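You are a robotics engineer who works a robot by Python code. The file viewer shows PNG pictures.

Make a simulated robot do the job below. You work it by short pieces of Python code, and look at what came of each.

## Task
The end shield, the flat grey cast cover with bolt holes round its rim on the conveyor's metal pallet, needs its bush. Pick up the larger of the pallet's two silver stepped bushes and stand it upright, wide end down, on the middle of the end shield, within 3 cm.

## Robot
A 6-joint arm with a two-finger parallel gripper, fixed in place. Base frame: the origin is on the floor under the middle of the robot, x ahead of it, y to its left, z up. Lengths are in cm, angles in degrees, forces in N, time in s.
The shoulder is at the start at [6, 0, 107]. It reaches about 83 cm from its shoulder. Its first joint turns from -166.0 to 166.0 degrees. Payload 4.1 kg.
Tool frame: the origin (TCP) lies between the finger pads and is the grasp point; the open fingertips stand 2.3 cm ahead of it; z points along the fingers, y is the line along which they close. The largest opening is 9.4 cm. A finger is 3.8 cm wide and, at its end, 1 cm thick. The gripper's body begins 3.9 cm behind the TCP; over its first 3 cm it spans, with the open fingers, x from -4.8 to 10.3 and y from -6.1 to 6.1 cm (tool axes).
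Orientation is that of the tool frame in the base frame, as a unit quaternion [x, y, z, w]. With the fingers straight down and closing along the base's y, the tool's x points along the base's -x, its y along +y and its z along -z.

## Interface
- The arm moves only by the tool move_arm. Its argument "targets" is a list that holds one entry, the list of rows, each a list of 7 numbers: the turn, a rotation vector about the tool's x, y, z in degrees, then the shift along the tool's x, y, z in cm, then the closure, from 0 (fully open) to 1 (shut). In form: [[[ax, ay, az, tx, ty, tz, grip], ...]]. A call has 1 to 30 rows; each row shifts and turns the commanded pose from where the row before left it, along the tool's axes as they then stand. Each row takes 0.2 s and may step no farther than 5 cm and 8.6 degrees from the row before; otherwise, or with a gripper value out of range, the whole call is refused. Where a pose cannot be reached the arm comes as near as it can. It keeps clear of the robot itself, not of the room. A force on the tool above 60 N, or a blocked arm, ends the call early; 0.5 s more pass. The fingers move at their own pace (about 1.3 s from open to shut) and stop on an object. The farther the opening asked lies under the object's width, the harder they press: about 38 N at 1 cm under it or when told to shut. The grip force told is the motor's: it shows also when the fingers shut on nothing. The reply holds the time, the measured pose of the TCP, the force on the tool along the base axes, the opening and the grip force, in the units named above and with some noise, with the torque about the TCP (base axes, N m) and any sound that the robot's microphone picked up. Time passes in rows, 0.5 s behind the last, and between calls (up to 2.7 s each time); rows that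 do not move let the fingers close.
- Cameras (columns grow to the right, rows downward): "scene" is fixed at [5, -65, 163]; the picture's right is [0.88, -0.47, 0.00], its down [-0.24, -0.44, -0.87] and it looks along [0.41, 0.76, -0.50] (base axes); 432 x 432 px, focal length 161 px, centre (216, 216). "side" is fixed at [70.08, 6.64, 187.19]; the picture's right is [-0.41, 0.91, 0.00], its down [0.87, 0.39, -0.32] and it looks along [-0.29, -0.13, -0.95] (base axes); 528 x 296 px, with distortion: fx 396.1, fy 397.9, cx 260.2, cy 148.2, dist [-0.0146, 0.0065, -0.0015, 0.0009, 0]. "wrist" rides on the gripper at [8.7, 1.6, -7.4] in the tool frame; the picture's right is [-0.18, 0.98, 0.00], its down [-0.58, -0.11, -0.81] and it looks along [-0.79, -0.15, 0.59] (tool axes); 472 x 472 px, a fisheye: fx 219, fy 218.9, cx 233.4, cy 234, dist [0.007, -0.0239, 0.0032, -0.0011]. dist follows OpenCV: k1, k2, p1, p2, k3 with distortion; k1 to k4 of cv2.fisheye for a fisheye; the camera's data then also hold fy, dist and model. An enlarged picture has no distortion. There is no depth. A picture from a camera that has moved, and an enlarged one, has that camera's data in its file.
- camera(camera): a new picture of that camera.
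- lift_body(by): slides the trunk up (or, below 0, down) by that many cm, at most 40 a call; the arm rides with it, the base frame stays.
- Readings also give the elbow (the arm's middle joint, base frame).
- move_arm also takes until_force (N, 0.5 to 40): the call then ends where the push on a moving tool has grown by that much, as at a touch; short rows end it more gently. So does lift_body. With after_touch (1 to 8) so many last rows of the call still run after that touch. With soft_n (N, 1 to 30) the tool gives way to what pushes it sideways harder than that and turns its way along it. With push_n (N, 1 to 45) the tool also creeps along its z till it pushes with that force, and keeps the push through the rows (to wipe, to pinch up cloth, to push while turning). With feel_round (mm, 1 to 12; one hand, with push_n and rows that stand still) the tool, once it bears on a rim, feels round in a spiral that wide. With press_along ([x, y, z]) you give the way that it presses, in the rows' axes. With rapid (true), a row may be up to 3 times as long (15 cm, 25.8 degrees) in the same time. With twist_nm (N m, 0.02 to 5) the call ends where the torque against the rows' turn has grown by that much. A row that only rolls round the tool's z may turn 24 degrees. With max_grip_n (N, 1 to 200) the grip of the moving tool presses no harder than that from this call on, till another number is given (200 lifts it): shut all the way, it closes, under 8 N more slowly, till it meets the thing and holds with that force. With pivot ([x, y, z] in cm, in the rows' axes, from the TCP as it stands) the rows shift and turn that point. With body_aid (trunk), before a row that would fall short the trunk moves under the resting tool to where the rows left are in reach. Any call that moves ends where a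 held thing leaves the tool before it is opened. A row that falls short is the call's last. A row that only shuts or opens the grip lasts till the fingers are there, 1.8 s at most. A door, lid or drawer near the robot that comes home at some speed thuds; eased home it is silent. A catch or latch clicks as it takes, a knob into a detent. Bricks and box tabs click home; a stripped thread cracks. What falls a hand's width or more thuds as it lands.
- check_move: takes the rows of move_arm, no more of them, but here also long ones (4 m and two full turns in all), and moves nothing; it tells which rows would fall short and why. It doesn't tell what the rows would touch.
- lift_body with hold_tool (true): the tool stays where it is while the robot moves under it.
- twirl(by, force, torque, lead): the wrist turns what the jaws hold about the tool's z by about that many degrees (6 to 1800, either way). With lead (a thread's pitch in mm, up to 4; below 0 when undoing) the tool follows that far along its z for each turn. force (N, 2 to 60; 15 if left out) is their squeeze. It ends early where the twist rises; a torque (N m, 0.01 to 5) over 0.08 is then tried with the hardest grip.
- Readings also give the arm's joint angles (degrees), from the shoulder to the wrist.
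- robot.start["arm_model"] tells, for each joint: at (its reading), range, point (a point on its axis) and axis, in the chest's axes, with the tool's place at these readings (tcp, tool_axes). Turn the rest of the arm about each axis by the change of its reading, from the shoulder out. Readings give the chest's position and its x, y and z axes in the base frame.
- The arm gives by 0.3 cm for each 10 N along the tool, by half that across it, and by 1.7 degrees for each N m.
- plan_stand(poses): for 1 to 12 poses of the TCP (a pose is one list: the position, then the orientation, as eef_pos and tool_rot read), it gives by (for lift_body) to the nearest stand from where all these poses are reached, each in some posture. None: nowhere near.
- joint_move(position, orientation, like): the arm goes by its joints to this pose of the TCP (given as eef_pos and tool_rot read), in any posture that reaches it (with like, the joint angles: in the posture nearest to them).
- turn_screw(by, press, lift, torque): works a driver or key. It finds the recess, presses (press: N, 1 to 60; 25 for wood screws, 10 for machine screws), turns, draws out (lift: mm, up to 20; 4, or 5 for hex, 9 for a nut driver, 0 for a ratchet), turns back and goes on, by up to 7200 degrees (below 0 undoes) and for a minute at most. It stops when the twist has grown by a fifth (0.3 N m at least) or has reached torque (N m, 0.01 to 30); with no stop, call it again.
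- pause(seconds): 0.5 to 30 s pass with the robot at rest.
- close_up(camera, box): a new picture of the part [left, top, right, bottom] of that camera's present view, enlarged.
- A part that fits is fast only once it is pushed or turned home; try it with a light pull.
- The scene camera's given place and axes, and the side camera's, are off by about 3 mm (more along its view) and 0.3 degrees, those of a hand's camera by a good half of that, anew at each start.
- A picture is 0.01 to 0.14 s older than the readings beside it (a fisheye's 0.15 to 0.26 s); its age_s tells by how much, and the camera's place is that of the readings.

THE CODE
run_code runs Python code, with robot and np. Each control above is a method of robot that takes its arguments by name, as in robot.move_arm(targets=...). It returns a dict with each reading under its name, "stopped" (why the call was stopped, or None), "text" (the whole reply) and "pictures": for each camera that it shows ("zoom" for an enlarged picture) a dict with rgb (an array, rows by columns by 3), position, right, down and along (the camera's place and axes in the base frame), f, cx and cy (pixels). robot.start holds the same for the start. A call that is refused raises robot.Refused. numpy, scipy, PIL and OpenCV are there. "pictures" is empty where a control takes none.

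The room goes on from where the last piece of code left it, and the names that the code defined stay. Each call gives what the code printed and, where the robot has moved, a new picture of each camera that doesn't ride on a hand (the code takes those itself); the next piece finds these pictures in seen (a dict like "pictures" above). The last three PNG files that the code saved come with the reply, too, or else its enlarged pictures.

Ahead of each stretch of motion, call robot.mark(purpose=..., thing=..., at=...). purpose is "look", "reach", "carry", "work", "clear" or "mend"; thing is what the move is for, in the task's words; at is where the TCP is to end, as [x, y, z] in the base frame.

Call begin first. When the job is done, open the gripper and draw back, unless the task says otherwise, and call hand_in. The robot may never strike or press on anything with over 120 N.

Request:
begin()

```text
The code runs in /workdir/runs/start0.
t: 0.0
eef_pos: [38.03, 2.56, 121.09]
tool_rot: [0.0, 1.0, 0.0, 0.0]
ft_force: [-0.6, -1.2, 0.1]
moment: [0.0, -0.01, 0.03]
finger_gap: 9.42
grasp_force: 0.1
joint angles: [-4.4, -9.7, 0.0, 105.2, 0.0, 84.5, 4.4]
elbow: [3.97, 0.08, 138.31]
trunk travel left (down, up): [-50.0, 9.0]
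chest position: [-0.05, -0.05, 106.98]
chest axes: [[1.0, -0.0002, 0.0], [0.0002, 1.0, -0.0001], [0.0, 0.0001, 1.0]]
at 0 s; pictures: scene, side
```

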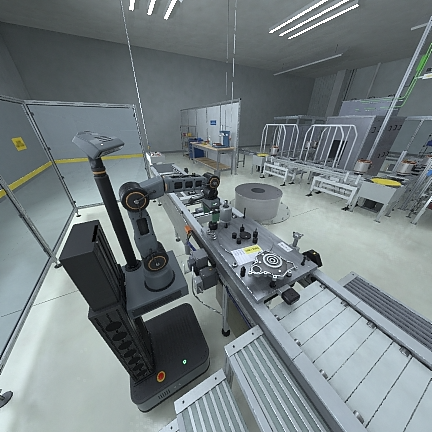

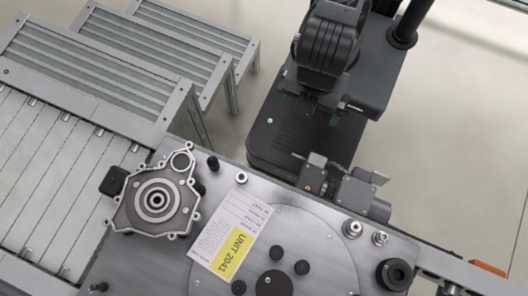

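```python
from PIL import Image
print(robot.start.keys())
for k,v in robot.start['pictures'].items():
    print(k,{a:b for a,b in v.items() if a!='rgb'})
print(robot.start['arm_model'])
def save(p,name,s=1):
    im=Image.fromarray(p['rgb'])
    if s!=1: im=im.resize((int(im.width*s),int(im.height*s)),Image.LANCZOS)
    im.save(name)
r=robot.close_up(camera='side',box=[320,190,420,290]); z1=r['pictures']['zoom']; save(z1,'z1.png')
print(r['text'])
print({a:b for a,b in z1.items() if a!='rgb'}, z1['rgb'].shape)
r=robot.close_up(camera='side',box=[90,125,260,260]); z2=r['pictures']['zoom']; save(z2,'z2.png')
r=robot.close_up(camera='scene',box=[190,190,320,320]); z3=r['pictures']['zoom']; save(z3,'z3.png')
```

```text
dict_keys(['stopped', 'text', 't', 'eef_pos', 'tool_rot', 'ft_force', 'moment', 'finger_gap', 'grasp_force', 'joint angles', 'elbow', 'trunk travel left (down, up)', 'chest position', 'chest axes', 'pictures', 'arm_model'])
scene {'position': array([  5., -65., 163.]), 'right': array([ 0.8824, -0.4706,  0.    ]), 'down': array([-0.2359, -0.4424, -0.8652]), 'along': array([ 0.4072,  0.7634, -0.5014]), 'f': 161.1, 'cx': 216.0, 'cy': 216.0, 'age_s': 0.02}
wrist {'position': array([ 29.45,   4.09, 128.42]), 'right': array([ 0.1848,  0.9827, -0.0011]), 'down': array([ 0.5822, -0.1087,  0.8058]), 'along': array([ 0.7918, -0.1496, -0.5922]), 'f': 219.0, 'cx': 233.4, 'cy': 234.0, 'fy': 218.9, 'dist': array([ 0.007 , -0.0239,  0.0032, -0.0011]), 'model': 'fisheye', 'age_s': 0.188}
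side {'position': array([ 70.08,   6.64, 187.19]), 'right': array([-0.406 ,  0.9139,  0.    ]), 'down': array([ 0.8666,  0.385 , -0.3176]), 'along': array([-0.2903, -0.1289, -0.9482]), 'f': 396.1, 'cx': 260.2, 'cy': 148.2, 'fy': 397.9, 'dist': array([-0.0146,  0.0065, -0.0015,  0.0009,  0.    ]), 'model': 'radial', 'age_s': 0.036}
{'at': [-4.36, -9.72, 0.0, 105.22, 0.0, 84.49, 4.37], 'range': [[-164.0, 164.0], [-84.0, 118.0], [0.0, 0.0], [2.0, 147.0], [-164.0, 164.0], [-115.0, 115.0], [-172.0, 172.0]], 'point': [[6.0, -0.01, -16.08], [6.0, -0.01, 0.01], [4.43, -0.13, 9.24], [4.31, -0.14, 31.39], [15.36, 0.7, 33.96], [38.09, 2.44, 31.76], [38.09, 2.44, 24.76]], 'axis': [[0.0, 0.0001, -1.0], [-0.0761, 0.9971, 0.0001], [0.0, 0.0, 0.0], [-0.0761, 0.9971, 0.0001], [0.9925, 0.0757, -0.096], [-0.0761, 0.9971, 0.0], [0.0001, 0.0, -1.0]], 'slides': [False, False, False, False, False, False, False], 'tcp': [38.09, 2.44, 14.06], 'tool_axes': [[-1.0, 0.0002, -0.0001], [0.0002, 1.0, 0.0], [0.0001, 0.0, -1.0]]}
2.95 times; it has an f, cx and cy of its own
{'position': array([ 70.08,   6.64, 187.19]), 'right': array([-0.406 ,  0.9139,  0.    ]), 'down': array([ 0.8666,  0.385 , -0.3176]), 'along': array([-0.2903, -0.1289, -0.9482]), 'f': 1169.4, 'cx': -61.1, 'cy': -122.9, 'age_s': 0.036} (296, 528, 3)
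at 0 s; pictures: z1.png, z2.png, z3.png
```

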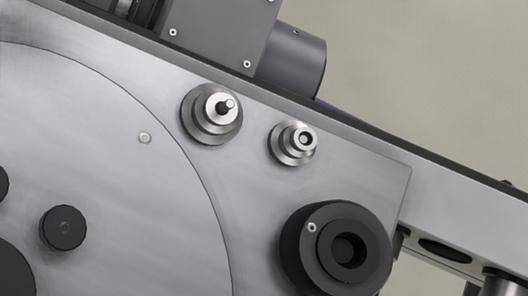

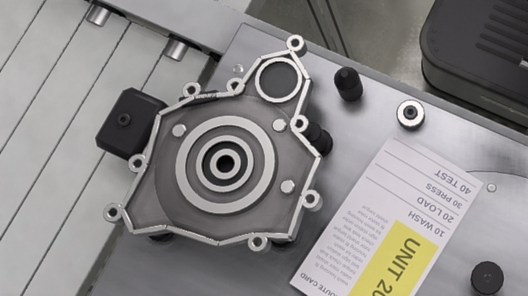

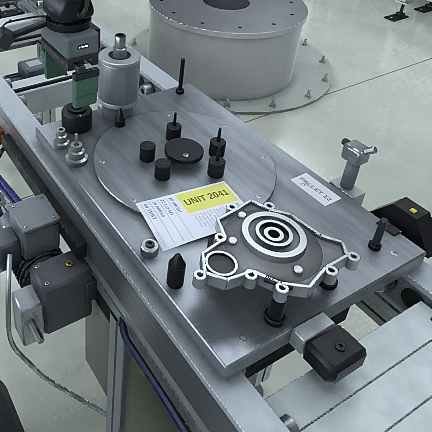

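```python
r=robot.close_up(camera='side',box=[325,205,405,255]); a1=r['pictures']['zoom']; save(a1,'z1.png',2)
print(r['text'])
r=robot.close_up(camera='scene',box=[196,215,232,251]); a2=r['pictures']['zoom']; save(a2,'z2.png',2)
print(r['text'])
r=robot.camera(camera='wrist'); w0=r['pictures']['wrist']; save(w0,'z3.png',2)
```

```text
5.91 times; it has an f, cx and cy of its own
12.00 times; it has an f, cx and cy of its own
at 0 s; pictures: z1.png, z2.png, z3.png
```

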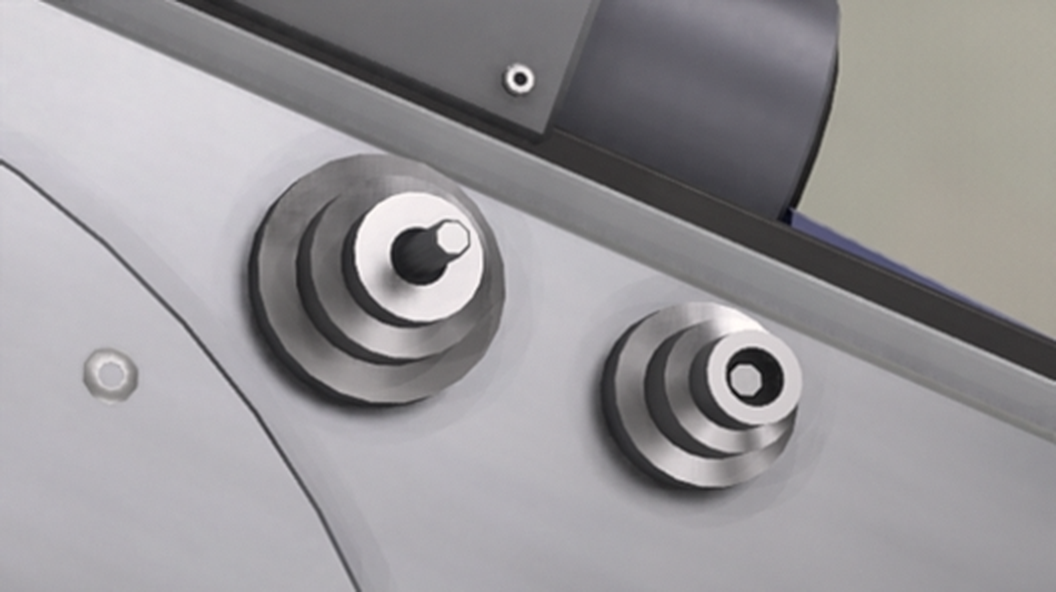

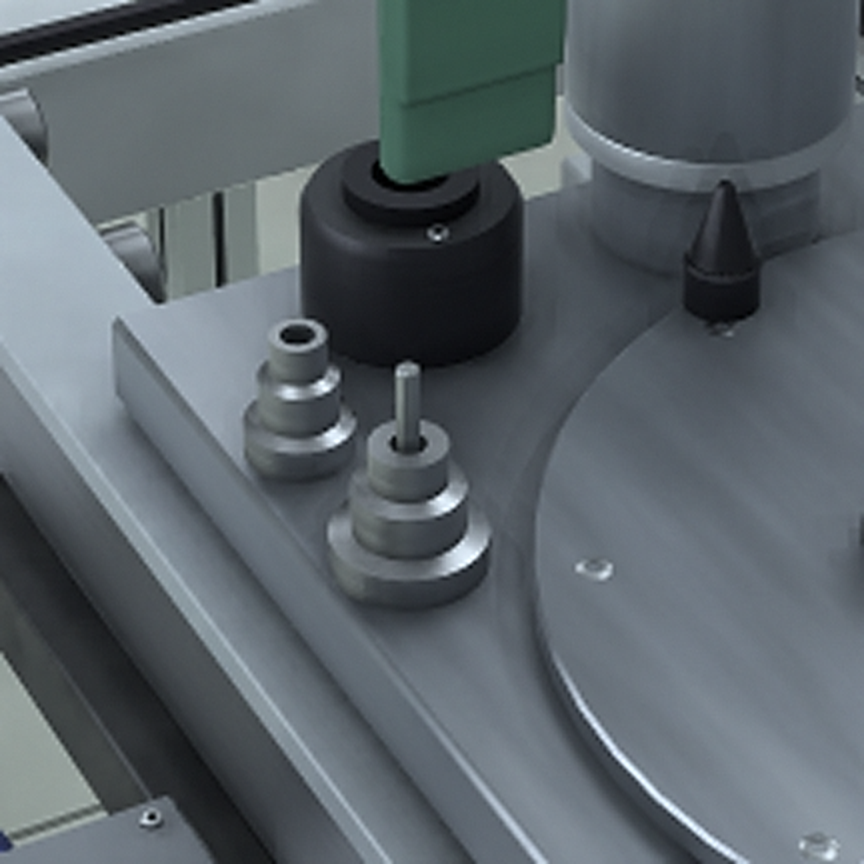

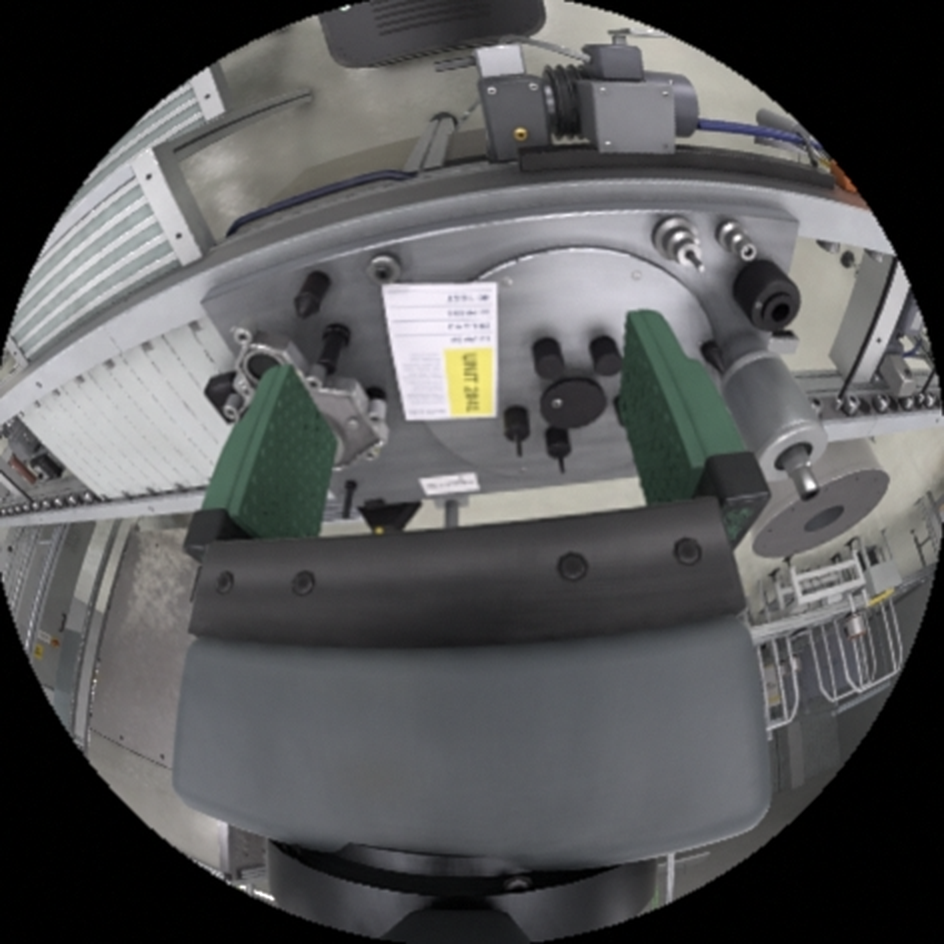

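```python
def ray(p,u,v,s=1):
    u=(u+0.5)/s-0.5; v=(v+0.5)/s-0.5
    d=p['right']*(u-p['cx'])/p['f']+p['down']*(v-p['cy'])/p.get('fy',p['f'])+p['along']
    return np.array(p['position'],float), d/np.linalg.norm(d)
def tri(rays):
    A=np.zeros((3,3));b=np.zeros(3)
    for o,d in rays:
        M=np.eye(3)-np.outer(d,d);A+=M;b+=M@o
    x=np.linalg.solve(A,b)
    return x,[round(float(np.linalg.norm(np.cross(x-o,d))),2) for o,d in rays]
def onz(r,z):
    o,d=r; return o+d*(z-o[2])/d[2]
def proj(p,X,s=1):
    d=np.array(X)-p['position']; z=d@p['along']
    u=p['cx']+p['f']*(d@p['right'])/z; v=p['cy']+p.get('fy',p['f'])*(d@p['down'])/z
    return np.array([(u+0.5)*s-0.5,(v+0.5)*s-0.5])
print('pin top',tri([ray(a1,453,239,2),ray(a2,407,368,2)]))
print('bush top',tri([ray(a1,419,257,2),ray(a2,408,443,2)]))
print('small top',tri([ray(a1,754,378,2),ray(a2,297,334,2)]))
print('rivet',tri([ray(a1,110,374,2),ray(a2,594,567,2)]))
r=robot.close_up(camera='side',box=[115,160,200,240]); b1=r['pictures']['zoom']; save(b1,'z1.png',2)
r=robot.close_up(camera='scene',box=[246,240,300,294]); b2=r['pictures']['zoom']; save(b2,'z2.png',2)
r=robot.close_up(camera='wrist',box=[310,90,400,180]); w1=r['pictures']['zoom']; save(w1,'z3.png',2)
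print({a:b for a,b in w1.items() if a!='rgb'})
```

```text
pin top (array([49.32733488, 22.75029371, 93.70869464]), [0.09, 0.09])
bush top (array([49.32125718, 22.72844412, 90.86049744]), [0.09, 0.09])
small top (array([48.84864174, 29.72287706, 90.876578  ]), [0.11, 0.11])
rivet (array([53.51333706, 18.19716189, 87.56181209]), [0.1, 0.1])
{'position': array([ 29.45,   4.09, 128.42]), 'right': array([ 0.1848,  0.9827, -0.0011]), 'down': array([ 0.5822, -0.1087,  0.8058]), 'along': array([ 0.7918, -0.1496, -0.5922]), 'f': 544.8, 'cx': -203.0, 'cy': 599.2, 'age_s': 0.188}
at 0 s; pictures: z1.png, z2.png, z3.png
```

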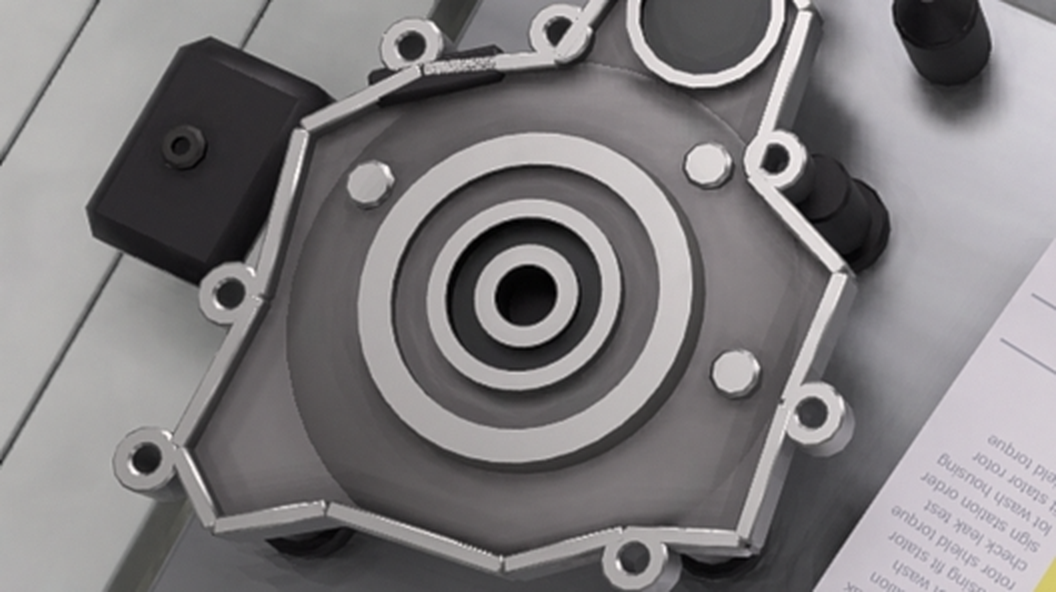

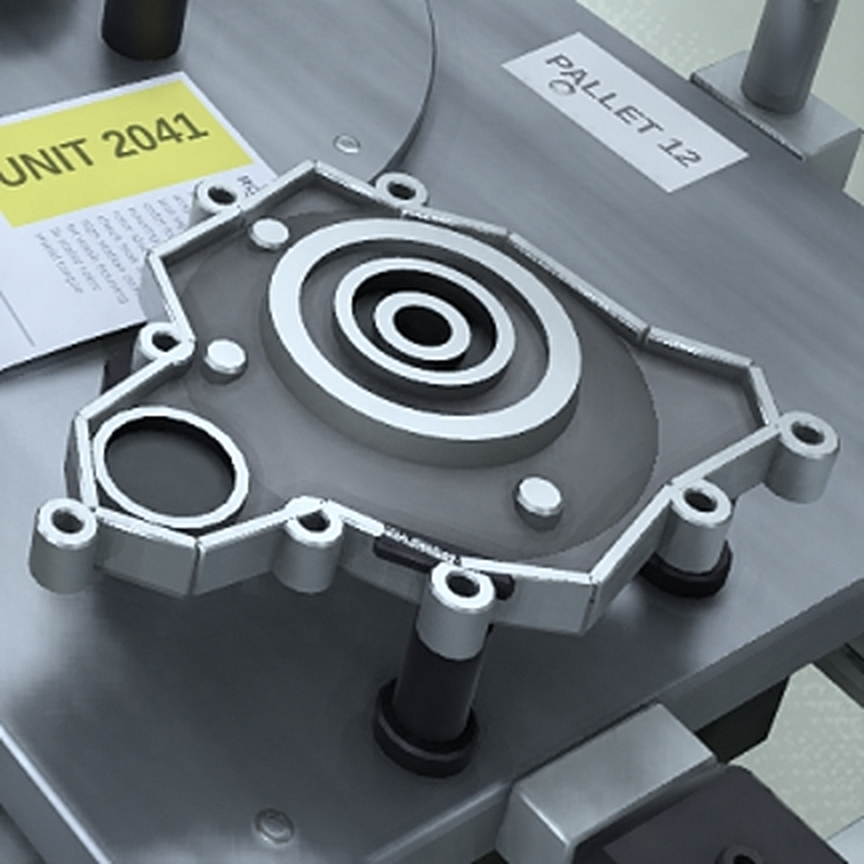

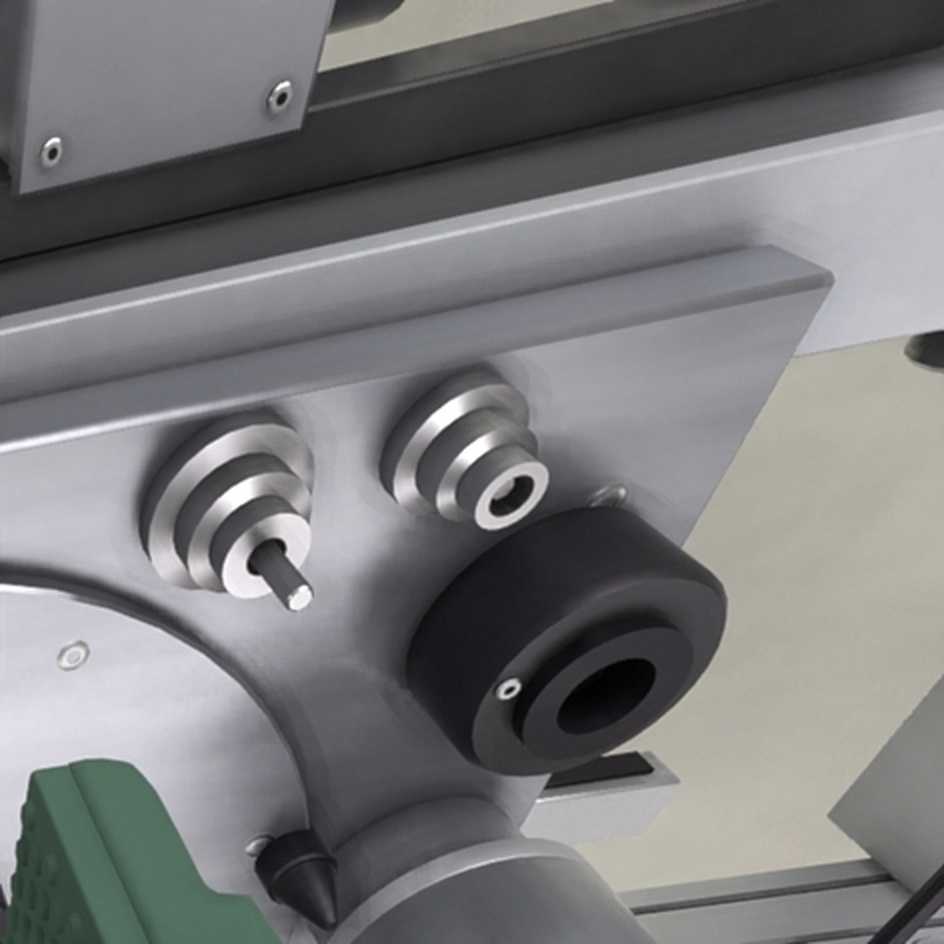

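```python
import cv2
print('pin top',tri([ray(a1,453,239,2),ray(a2,407,368,2),ray(w1,301,597,2)]))
print('bush top',tri([ray(a1,419,257,2),ray(a2,408,443,2),ray(w1,266,555,2)]))
print('small top',tri([ray(a1,754,378,2),ray(a2,297,334,2),ray(w1,512,495,2)]))
print('rivet',tri([ray(a1,110,374,2),ray(a2,594,567,2),ray(w1,73,655,2)]))
print('shield hole',tri([ray(b1,526,295,2),ray(b2,422,324,2)]))
print('ring2',tri([ray(b1,523,294,2),ray(b2,425,320,2)]))
print('ring3',tri([ray(b1,525,297,2),ray(b2,424,328,2)]))
for n,(p,q) in dict(s1=((708,163),(226,355)),s2=((735,372),(268,233)),s3=((369,183),(540,494)),h1=((774,158),(160,341)),h2=((813,411),(216,194)),h3=((144,458),(806,434)),h4=((228,293),(699,501)),h5=((409,45),(462,584))).items():
    print(n,tri([ray(b1,*p,2),ray(b2,*q,2)]))
def overlay(p,circles,name,s=2):
    im=cv2.resize(p['rgb'],None,fx=s,fy=s,interpolation=cv2.INTER_CUBIC).copy()
    for (c,rad,col) in circles:
        for a in np.linspace(0,2*np.pi,60,endpoint=False):
            u=proj(p,[c[0]+rad*np.cos(a),c[1]+rad*np.sin(a),c[2]],s)
            cv2.circle(im,(int(round(u[0])),int(round(u[1]))),1,col,-1)
    Image.fromarray(im).save(name)
bx,by=49.32,22.73
C=[((bx,by,90.86),1.35,(255,0,0)),((bx,by,89.4),1.95,(0,255,0)),((bx,by,87.7),2.7,(0,0,255)),((bx,by,86.6),2.7,(255,255,0))]
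overlay(a1,C,'z1.png');overlay(a2,C,'z2.png');overlay(w1,C,'z3.png')
```

```text
pin top (array([49.30116769, 22.65689714, 93.64362655]), [0.1, 0.18, 0.2])
bush top (array([49.29322733, 22.62381637, 90.80407762]), [0.11, 0.18, 0.21])
small top (array([48.83155886, 29.63259635, 90.78785178]), [0.1, 0.21, 0.22])
rivet (array([53.4773545 , 18.09840475, 87.52433726]), [0.11, 0.16, 0.19])
shield hole (array([ 63.4717111 , -22.2618314 ,  96.75223997]), [0.11, 0.11])
ring2 (array([ 63.50521663, -22.30252504,  96.96503544]), [0.1, 0.1])
ring3 (array([ 63.53413567, -22.32044413,  96.58459255]), [0.11, 0.11])
s1 (array([ 57.29531949, -19.38585424,  95.64205937]), [0.07, 0.07])
s2 (array([ 62.8581994 , -15.47267251,  95.57309672]), [0.13, 0.13])
s3 (array([ 62.26380074, -28.95276218,  95.65974717]), [0.09, 0.09])
h1 (array([ 56.13135098, -17.5587141 ,  95.19607347]), [0.2, 0.2])
h2 (array([ 62.89470718, -12.73025698,  95.22694799]), [0.18, 0.18])
h3 (array([ 72.6837115 , -31.12897756,  95.17694488]), [0.16, 0.16])
h4 (array([ 67.12226473, -31.40298947,  95.18494298]), [0.15, 0.15])
h5 (array([ 57.66092868, -30.18368069,  95.25706204]), [0.12, 0.12])
at 0 s; pictures: z1.png, z2.png, z3.png
```

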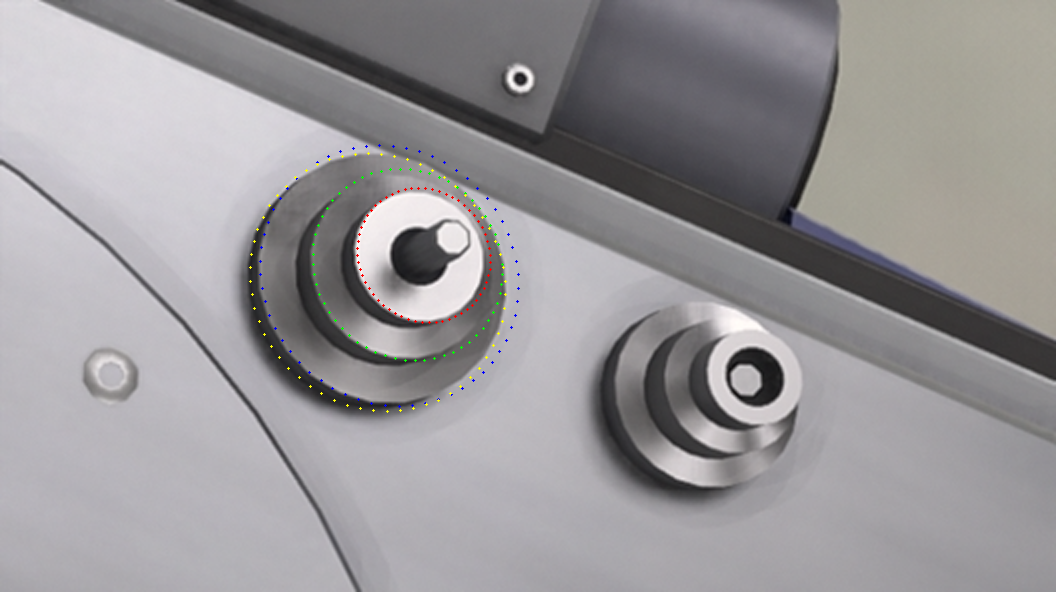

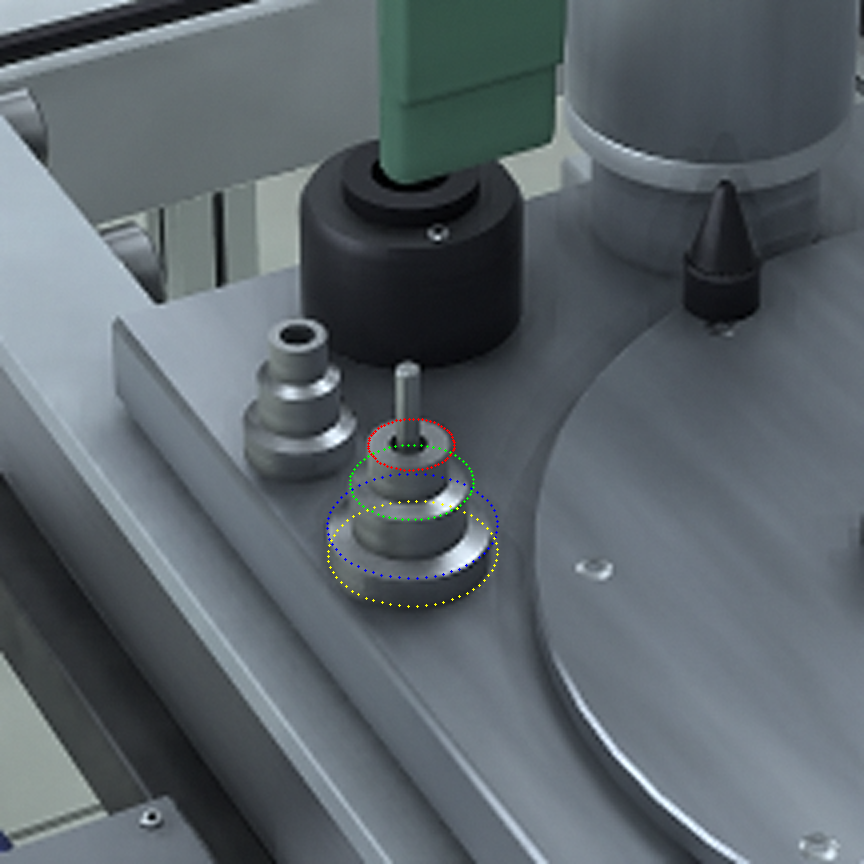

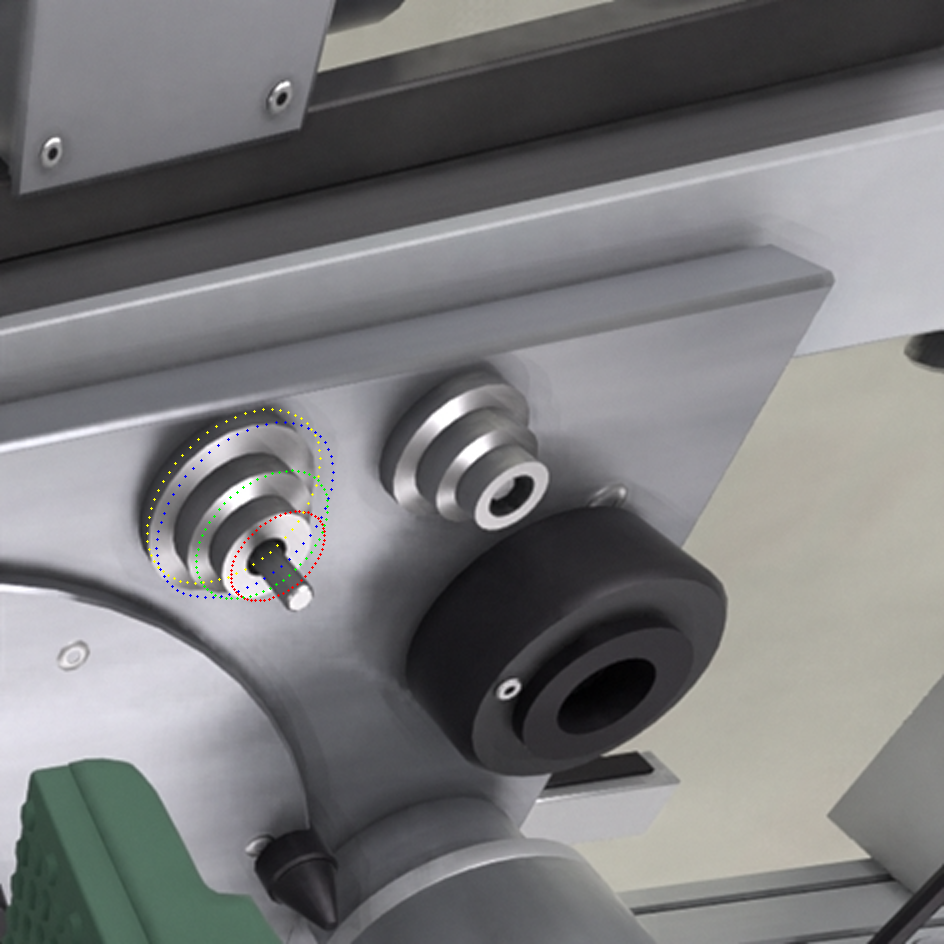

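```python
def ov2(p,top_px,prof,name):
    c=onz(ray(p,*top_px,2),90.8)
    cols=[(255,0,0),(0,255,0),(0,0,255),(255,255,0),(255,0,255),(0,255,255)]
    overlay(p,[((c[0],c[1],z),rr,cols[i%6]) for i,(z,rr) in enumerate(prof)],name)
prof=[(90.8,1.3),(89.55,1.3),(89.15,1.85),(87.75,1.85),(87.3,2.6),(86.35,2.6)]
ov2(a2,(408,443),prof,'z1.png');ov2(w1,(266,555),prof,'z2.png')
for n,box in (('z1.png',(300,340,520,630)),('z2.png',(120,380,340,640))):
    im=Image.open(n).crop(box); im.resize((im.width*3,im.height*3),Image.LANCZOS).save(n)
c=onz(ray(b1,523,294,2),96.95)
overlay(b1,[(c,3.0,(255,0,0)),(c,2.4,(255,0,0)),(c,2.6,(0,255,0))],'z3.png')
print(robot.plan_stand(poses=[[49.3,22.65,90.4,0,1,0,0],[49.3,22.65,106,0,1,0,0],[63.5,-22.3,101,0,1,0,0],[63.5,-22.3,108,0,1,0,0]])['text'])
rows=[[0,0,0,-11.3,20.1,22,0.3],[0,0,0,0,0,8.7,0.3],[0,0,0,0,0,-16,0.3],[0,0,0,-14.2,-45,0,0.3],[0,0,0,0,0,5.5,0.3],[0,0,0,0,0,-8,0.3]]
print(robot.check_move(targets=[rows])['text'])
```

```text
by: None
every row is in reach
at 0 s; pictures: scene, side, z1.png, z2.png, z3.png
```

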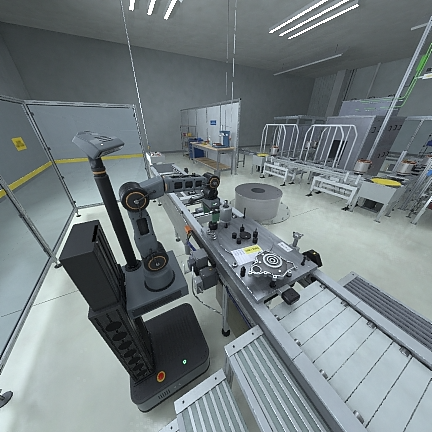

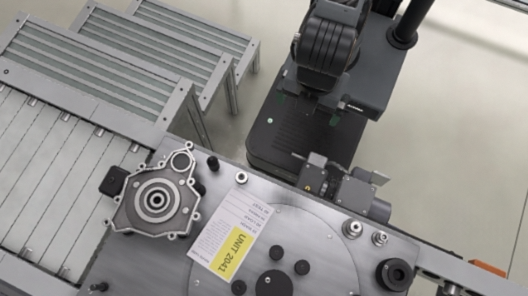

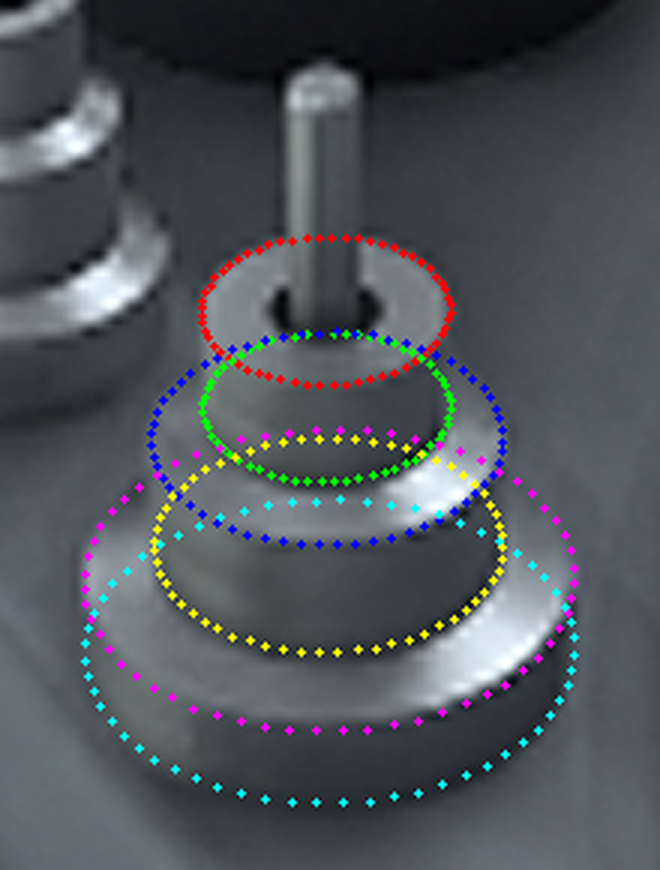

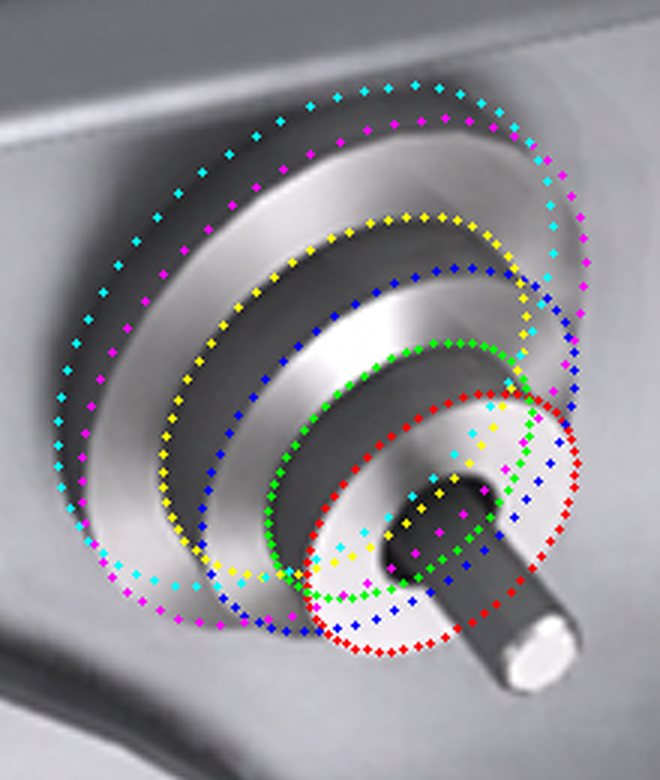

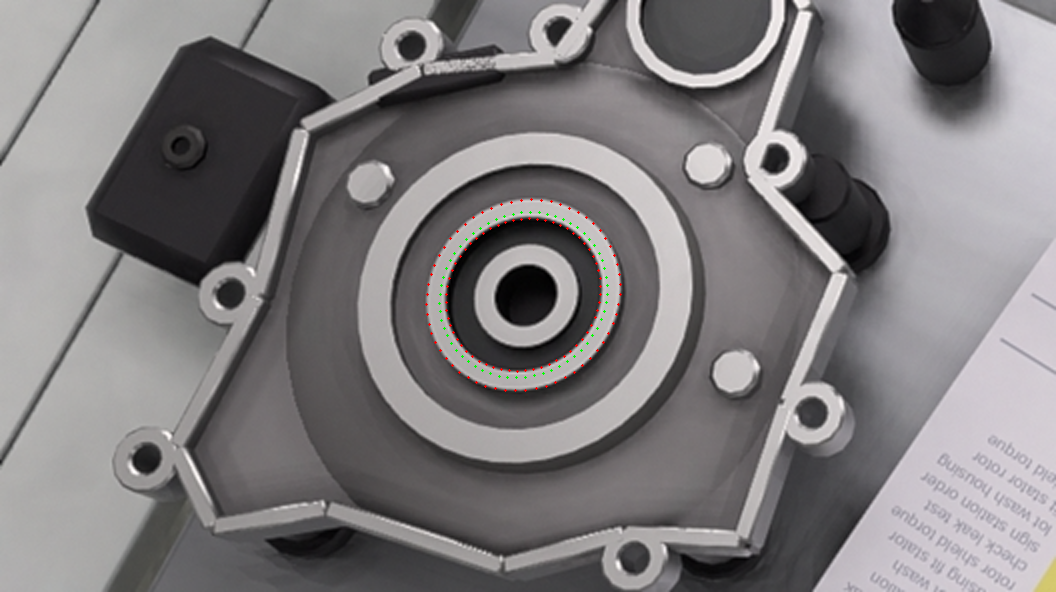

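```python
for P in [[49.3,22.65,90.4],[49.3,22.65,106],[63.5,-22.3,101],[63.5,-22.3,105],[63.5,-22.3,108],[60,-20,105]]:
    print(P,robot.plan_stand(poses=[P+[0,1,0,0]])['text'])
for P in [[63.5,-22.3,101],[63.5,-22.3,105],[63.5,-22.3,108],[63.5,-22.3,111],[63.5,-22.3,114],[65,-22.8,101],[66,-23.2,101],[67,-23.6,101]]:
    d=np.array(P)-np.array([38.05,2.5,121.05])
    print(P,robot.check_move(targets=[[[0,0,0,-d[0],d[1],-d[2],0.3]]])['text'])
# obstacles on the way
r=robot.close_up(camera='scene',box=[205,195,275,265]); c2=r['pictures']['zoom']; save(c2,'z2.png',2)
r=robot.close_up(camera='wrist',box=[230,140,430,270]); c3=r['pictures']['zoom']; save(c3,'z3.png',2)
```

```text
[49.3, 22.65, 90.4] by: 0.0
[49.3, 22.65, 106] by: 0.0
[63.5, -22.3, 101] by: None
[63.5, -22.3, 105] by: None
[63.5, -22.3, 108] by: None
[60, -20, 105] by: 0.0
[63.5, -22.3, 101] every row is in reach
[63.5, -22.3, 105] every row is in reach
[63.5, -22.3, 108] every row is in reach
[63.5, -22.3, 111] every row is in reach
[63.5, -22.3, 114] would fall short: row 1 (row 1: the arm is stretched; short by 1.3 cm and 0.0 degrees; the last pose is in reach with the trunk moved by 5.0 cm; with body_aid the robot looks for a place from which the rows are in reach)
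[65, -22.8, 101] every row is in reach
[66, -23.2, 101] every row is in reach
[67, -23.6, 101] would fall short: row 1 (row 1: the arm is stretched; short by 1.6 cm and 0.0 degrees; no clear posture reaches the last pose from here; it does with the tool turned by [0.0, -30.0, 0.0] degrees about the base axes; with body_aid the robot looks for a place from which the rows are in reach)
at 0 s; pictures: scene, side, z2.png, z3.png
```

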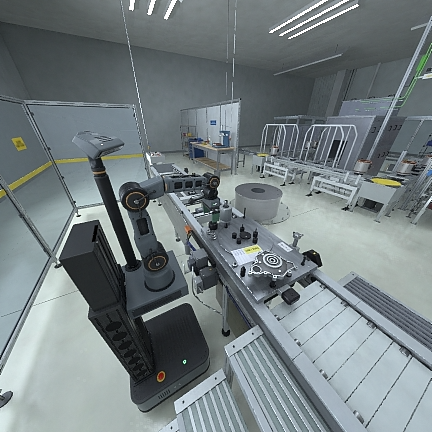

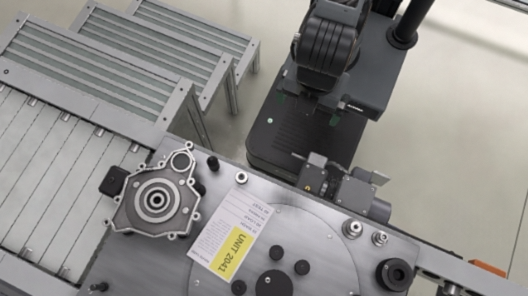

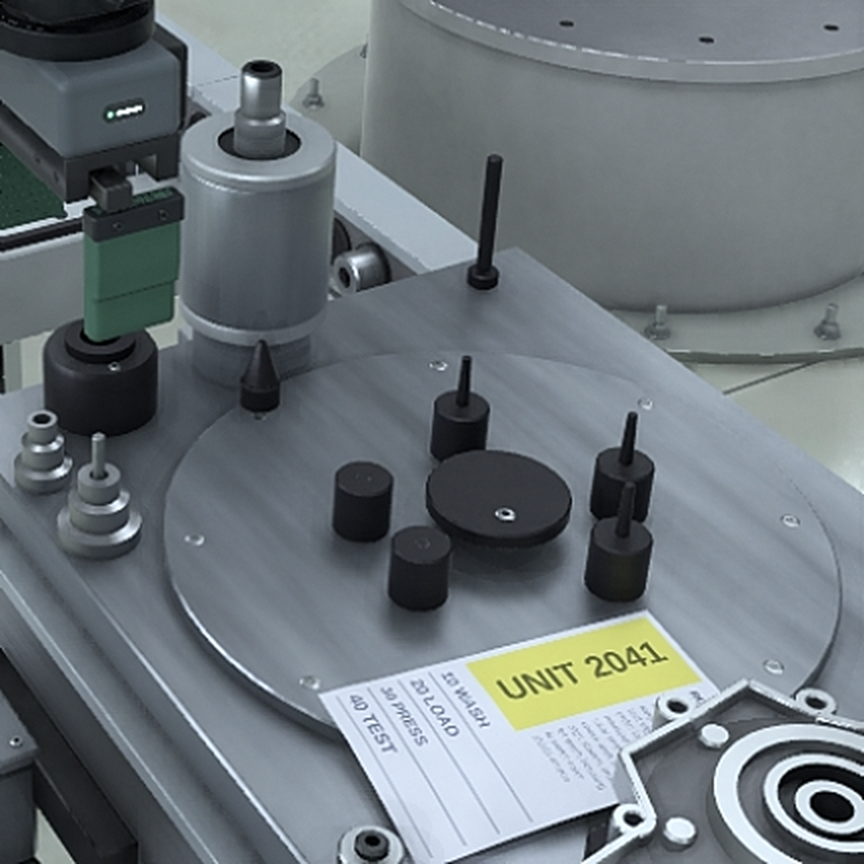

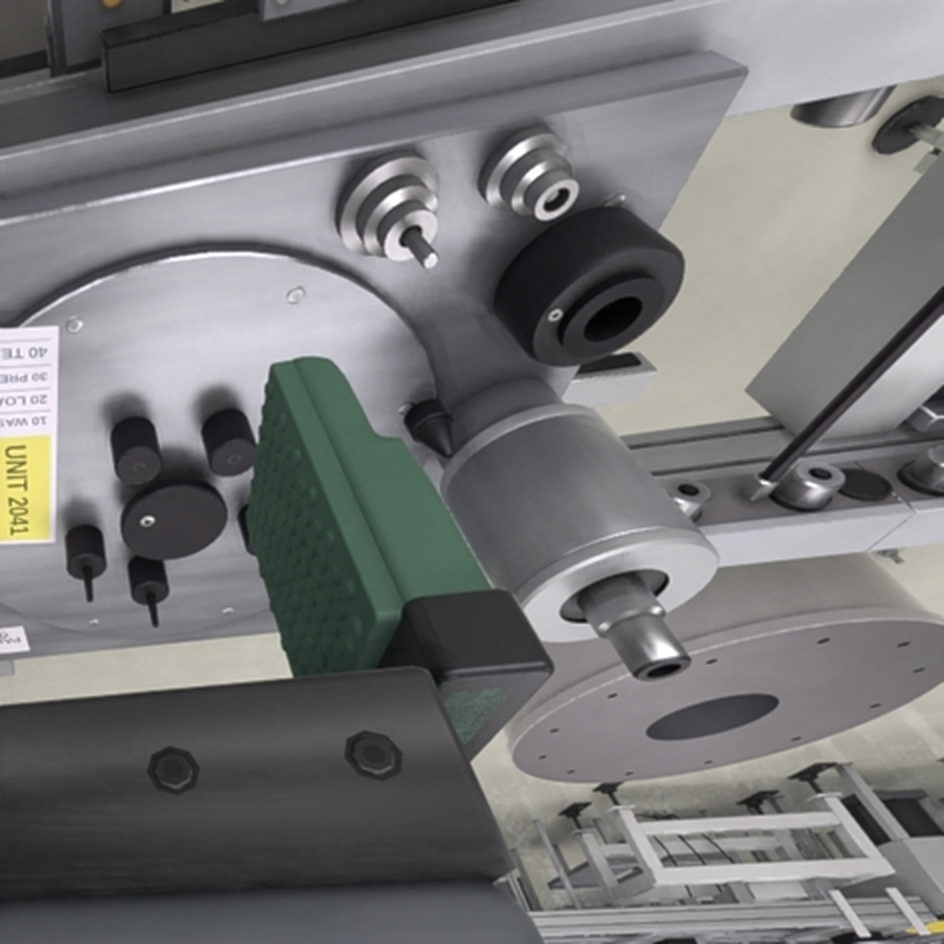

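```python
for n,(p,q) in dict(rotor=((262,68),(662,667)),black=((103,338),(612,318)),screw=((113,367),(555,315)),cone=((262,341),(450,455)),disc=((505,513),(147,521)),post=((367,476),(234,459)),pin=((632,413),(154,625))).items():
    print(n,tri([ray(c2,*p,2),ray(c3,*q,2)]))
print('cone near shield',tri([ray(z2,345,74),ray(z3,178,254)]))
```

```text
rotor (array([ 67.74844918,  35.24879273, 108.71020921]), [0.28, 0.28])
black (array([55.48176856, 34.46695313, 92.29769478]), [0.09, 0.09])
screw (array([54.55515506, 31.10144037, 92.30845553]), [0.01, 0.01])
cone (array([64.17158235, 28.52210771, 92.73665202]), [0.13, 0.13])
disc (array([68.58743965,  7.93342737, 90.96526144]), [0.08, 0.08])
post (array([62.88576955, 14.16585512, 91.53488951]), [0.15, 0.15])
pin (array([77.48653197,  7.90301652, 95.15858778]), [0.17, 0.17])
cone near shield (array([ 48.7435225 , -15.94614444,  93.34256805]), [0.08, 0.08])
at 0 s; pictures: none, as the robot has not moved
```

```python
cmd=np.array([38.05,2.5,121.05])
def rows_to(pts,grips):
    global cmd
    rows=[];p=cmd.copy()
    for q,g in zip(pts,grips):
        d=np.array(q)-p; rows.append([0,0,0,float(-d[0]),float(d[1]),float(-d[2]),float(g)]); p=np.array(q,float)
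    return rows,p
def bez(ctrl,n):
    ctrl=np.array(ctrl,float); from math import comb
    t=np.linspace(0,1,400); k=len(ctrl)-1
    B=sum(comb(k,i)*((1-t)**(k-i)*t**i)[:,None]*ctrl[i] for i in range(k+1))
    s=np.r_[0,np.cumsum(np.linalg.norm(np.diff(B,axis=0),axis=1))]
    u=np.arange(1,n+1)/n; e=(0.5-0.5*np.cos(np.pi*u))*0.8+0.2*u
    return np.array([np.interp(e*s[-1],s,B[:,j]) for j in range(3)]).T
tgt=np.array([49.3,22.62,98.0])
pts=bez([cmd,cmd+[5,9,-4],tgt+[0,0,10],tgt],13)
g=np.minimum(0.34,np.linspace(0.04,0.5,13))
rows,end=rows_to(pts,g)
print(np.round(np.linalg.norm(np.array(rows)[:,3:6],axis=1),1))
robot.mark(purpose='reach',thing='the larger silver stepped bush',at=[49.3,22.62,98.0])
r=robot.move_arm(targets=[rows]); cmd=end
print(r['text'])
r=robot.camera(camera='wrist'); w2=r['pictures']['wrist']; save(w2,'z1.png',2)
r=robot.close_up(camera='wrist',box=[170,90,330,250]); w3=r['pictures']['zoom']; save(w3,'z2.png',2)
r=robot.close_up(camera='scene',box=[194,205,240,251]); a3=r['pictures']['zoom']; save(a3,'z3.png',2)
print({a:b for a,b in w3.items() if a!='rgb'})
```

```text
[0.9 1.7 2.4 3.  3.5 3.7 3.8 3.7 3.5 3.  2.4 1.7 0.9]
t: 3.1
eef_pos: [49.18, 22.75, 97.98]
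tool_rot: [0.001, 1.0, 0.001, 0.0]
ft_force: [0.2, -0.1, -0.5]
moment: [0.02, 0.02, 0.01]
finger_gap: 6.17
grasp_force: 0.1
joint angles: [-27.7, 30.8, 0.0, 94.0, 0.2, 55.2, 27.7]
elbow: [22.87, 9.02, 132.1]
joints allow a turn about the tool's z of: [140.0, -200.0]
trunk travel left (down, up): [-50.0, 9.0]
chest position: [-0.06, -0.05, 106.98]
chest axes: [[1.0, 0.0, 0.0001], [0.0, 1.0, -0.0001], [-0.0001, 0.0001, 1.0]]
{'position': array([ 40.61,  24.46, 105.42]), 'right': array([0.186 , 0.9826, 0.0022]), 'down': array([ 0.581 , -0.1118,  0.8062]), 'along': array([ 0.7924, -0.1487, -0.5917]), 'f': 509.7, 'cx': 181.1, 'cy': 431.8, 'age_s': 0.19}
at 3 s; pictures: scene, side, z1.png, z2.png, z3.png
```

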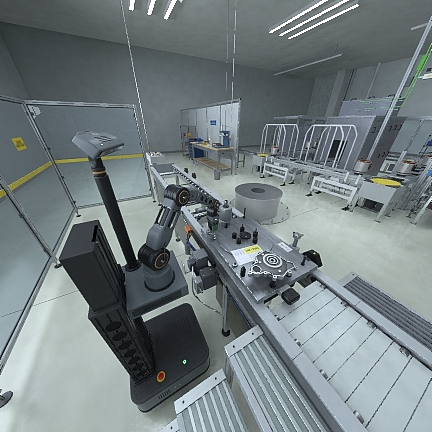

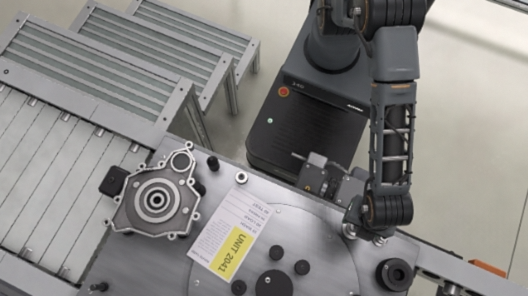

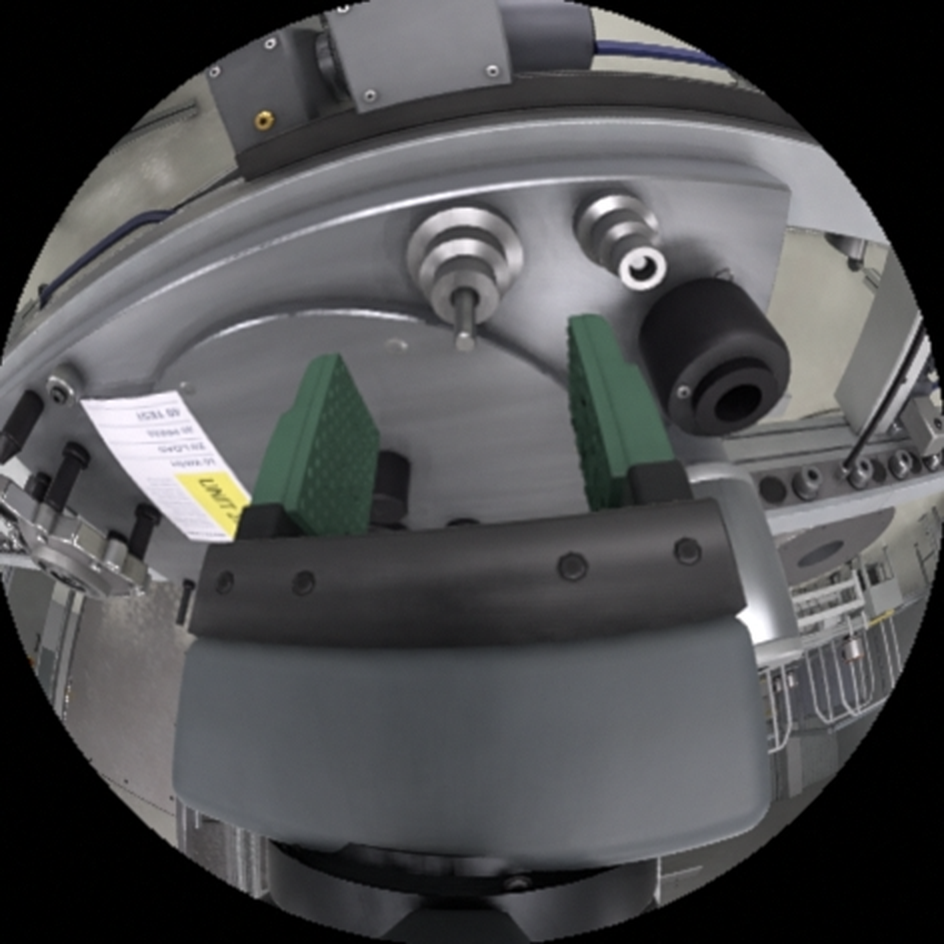

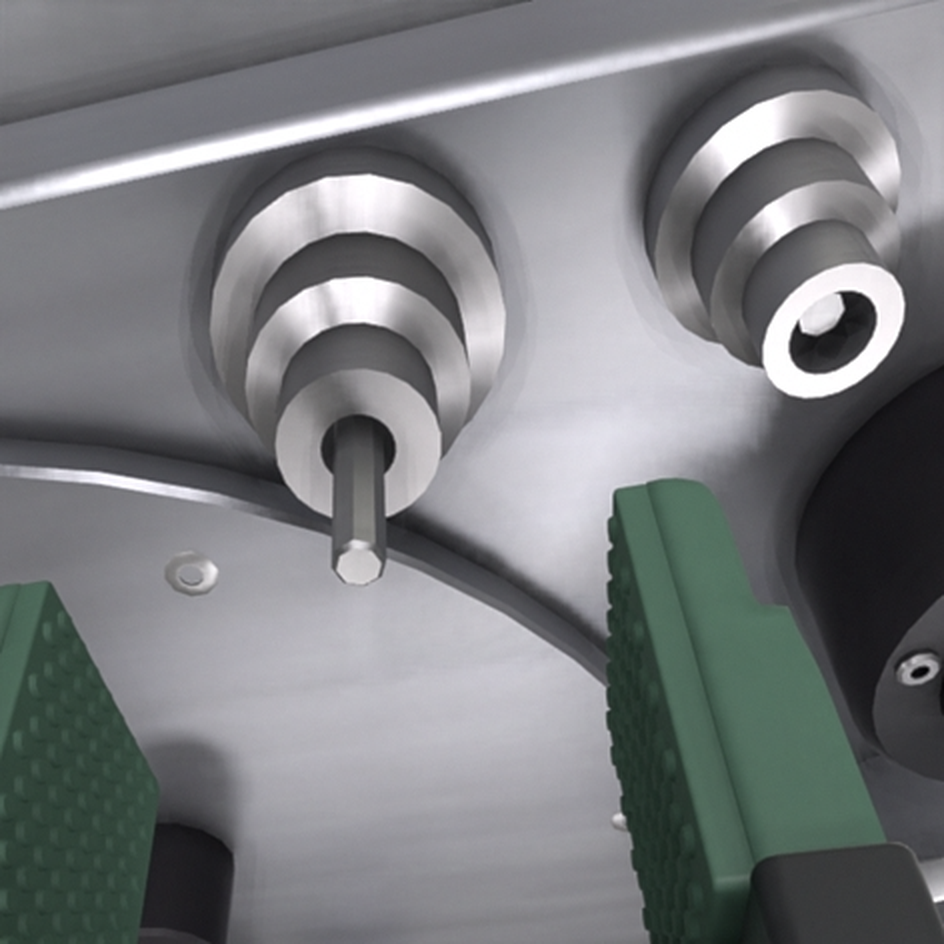

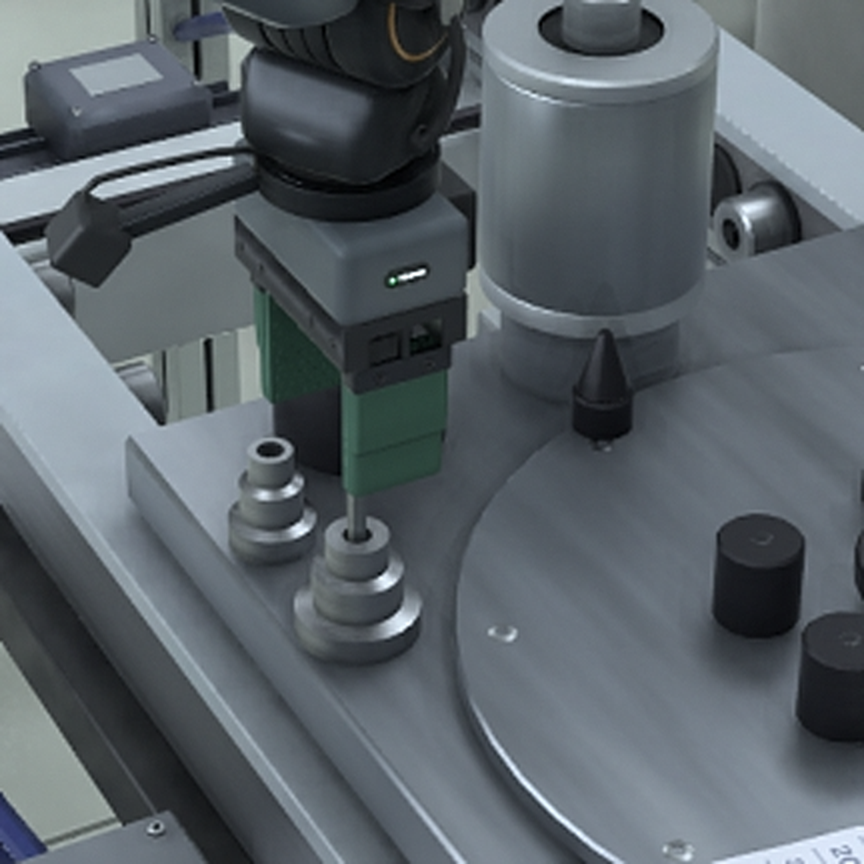

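```python
print('pin top',tri([ray(w1,301,597,2),ray(w3,358,567,2)]),tri([ray(a1,453,239,2),ray(a2,407,368,2),ray(w1,301,597,2),ray(w3,358,567,2)]))
print('bush top',tri([ray(w1,266,555,2),ray(w3,359,447,2)]),tri([ray(a1,419,257,2),ray(a2,408,443,2),ray(w1,266,555,2),ray(w3,359,447,2)]))
print(onz(ray(w3,358,567,2),93.6),onz(ray(w3,359,447,2),90.8))
# finger tip corners
print('R tip',onz(ray(w3,614,491,2),95.7),'L tip',onz(ray(w3,50,582,2),95.7),'L far',onz(ray(w3,158,783,2),95.7))
for i in range(5):
    r=robot.camera(camera='wrist'); print(r.get('eef_pos'),r['pictures']['wrist']['position'])
print(r['text'])
```

```text
pin top (array([49.55045167, 22.67617829, 93.32216812]), [0.14, 0.14]) (array([49.33676023, 22.68664922, 93.6570612 ]), [0.06, 0.16, 0.24, 0.12])
bush top (array([49.61536804, 22.70134935, 90.24786936]), [0.1, 0.1]) (array([49.33212009, 22.68232786, 90.76932483]), [0.05, 0.17, 0.25, 0.11])
[49.50655541 22.73496217 93.6       ] [49.39876639 22.77011728 90.8       ]
R tip [47.47155832 25.93459357 95.7       ] L tip [47.4584681  19.46369893 95.7       ] L far [51.10827049 19.46706143 95.7       ]
None [ 40.61  24.46 105.42]
None [ 40.61  24.46 105.42]
None [ 40.61  24.46 105.42]
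None [ 40.61  24.46 105.42]
None [ 40.61  24.46 105.42]
taken
at 3 s; pictures: none, as the robot has not moved
```

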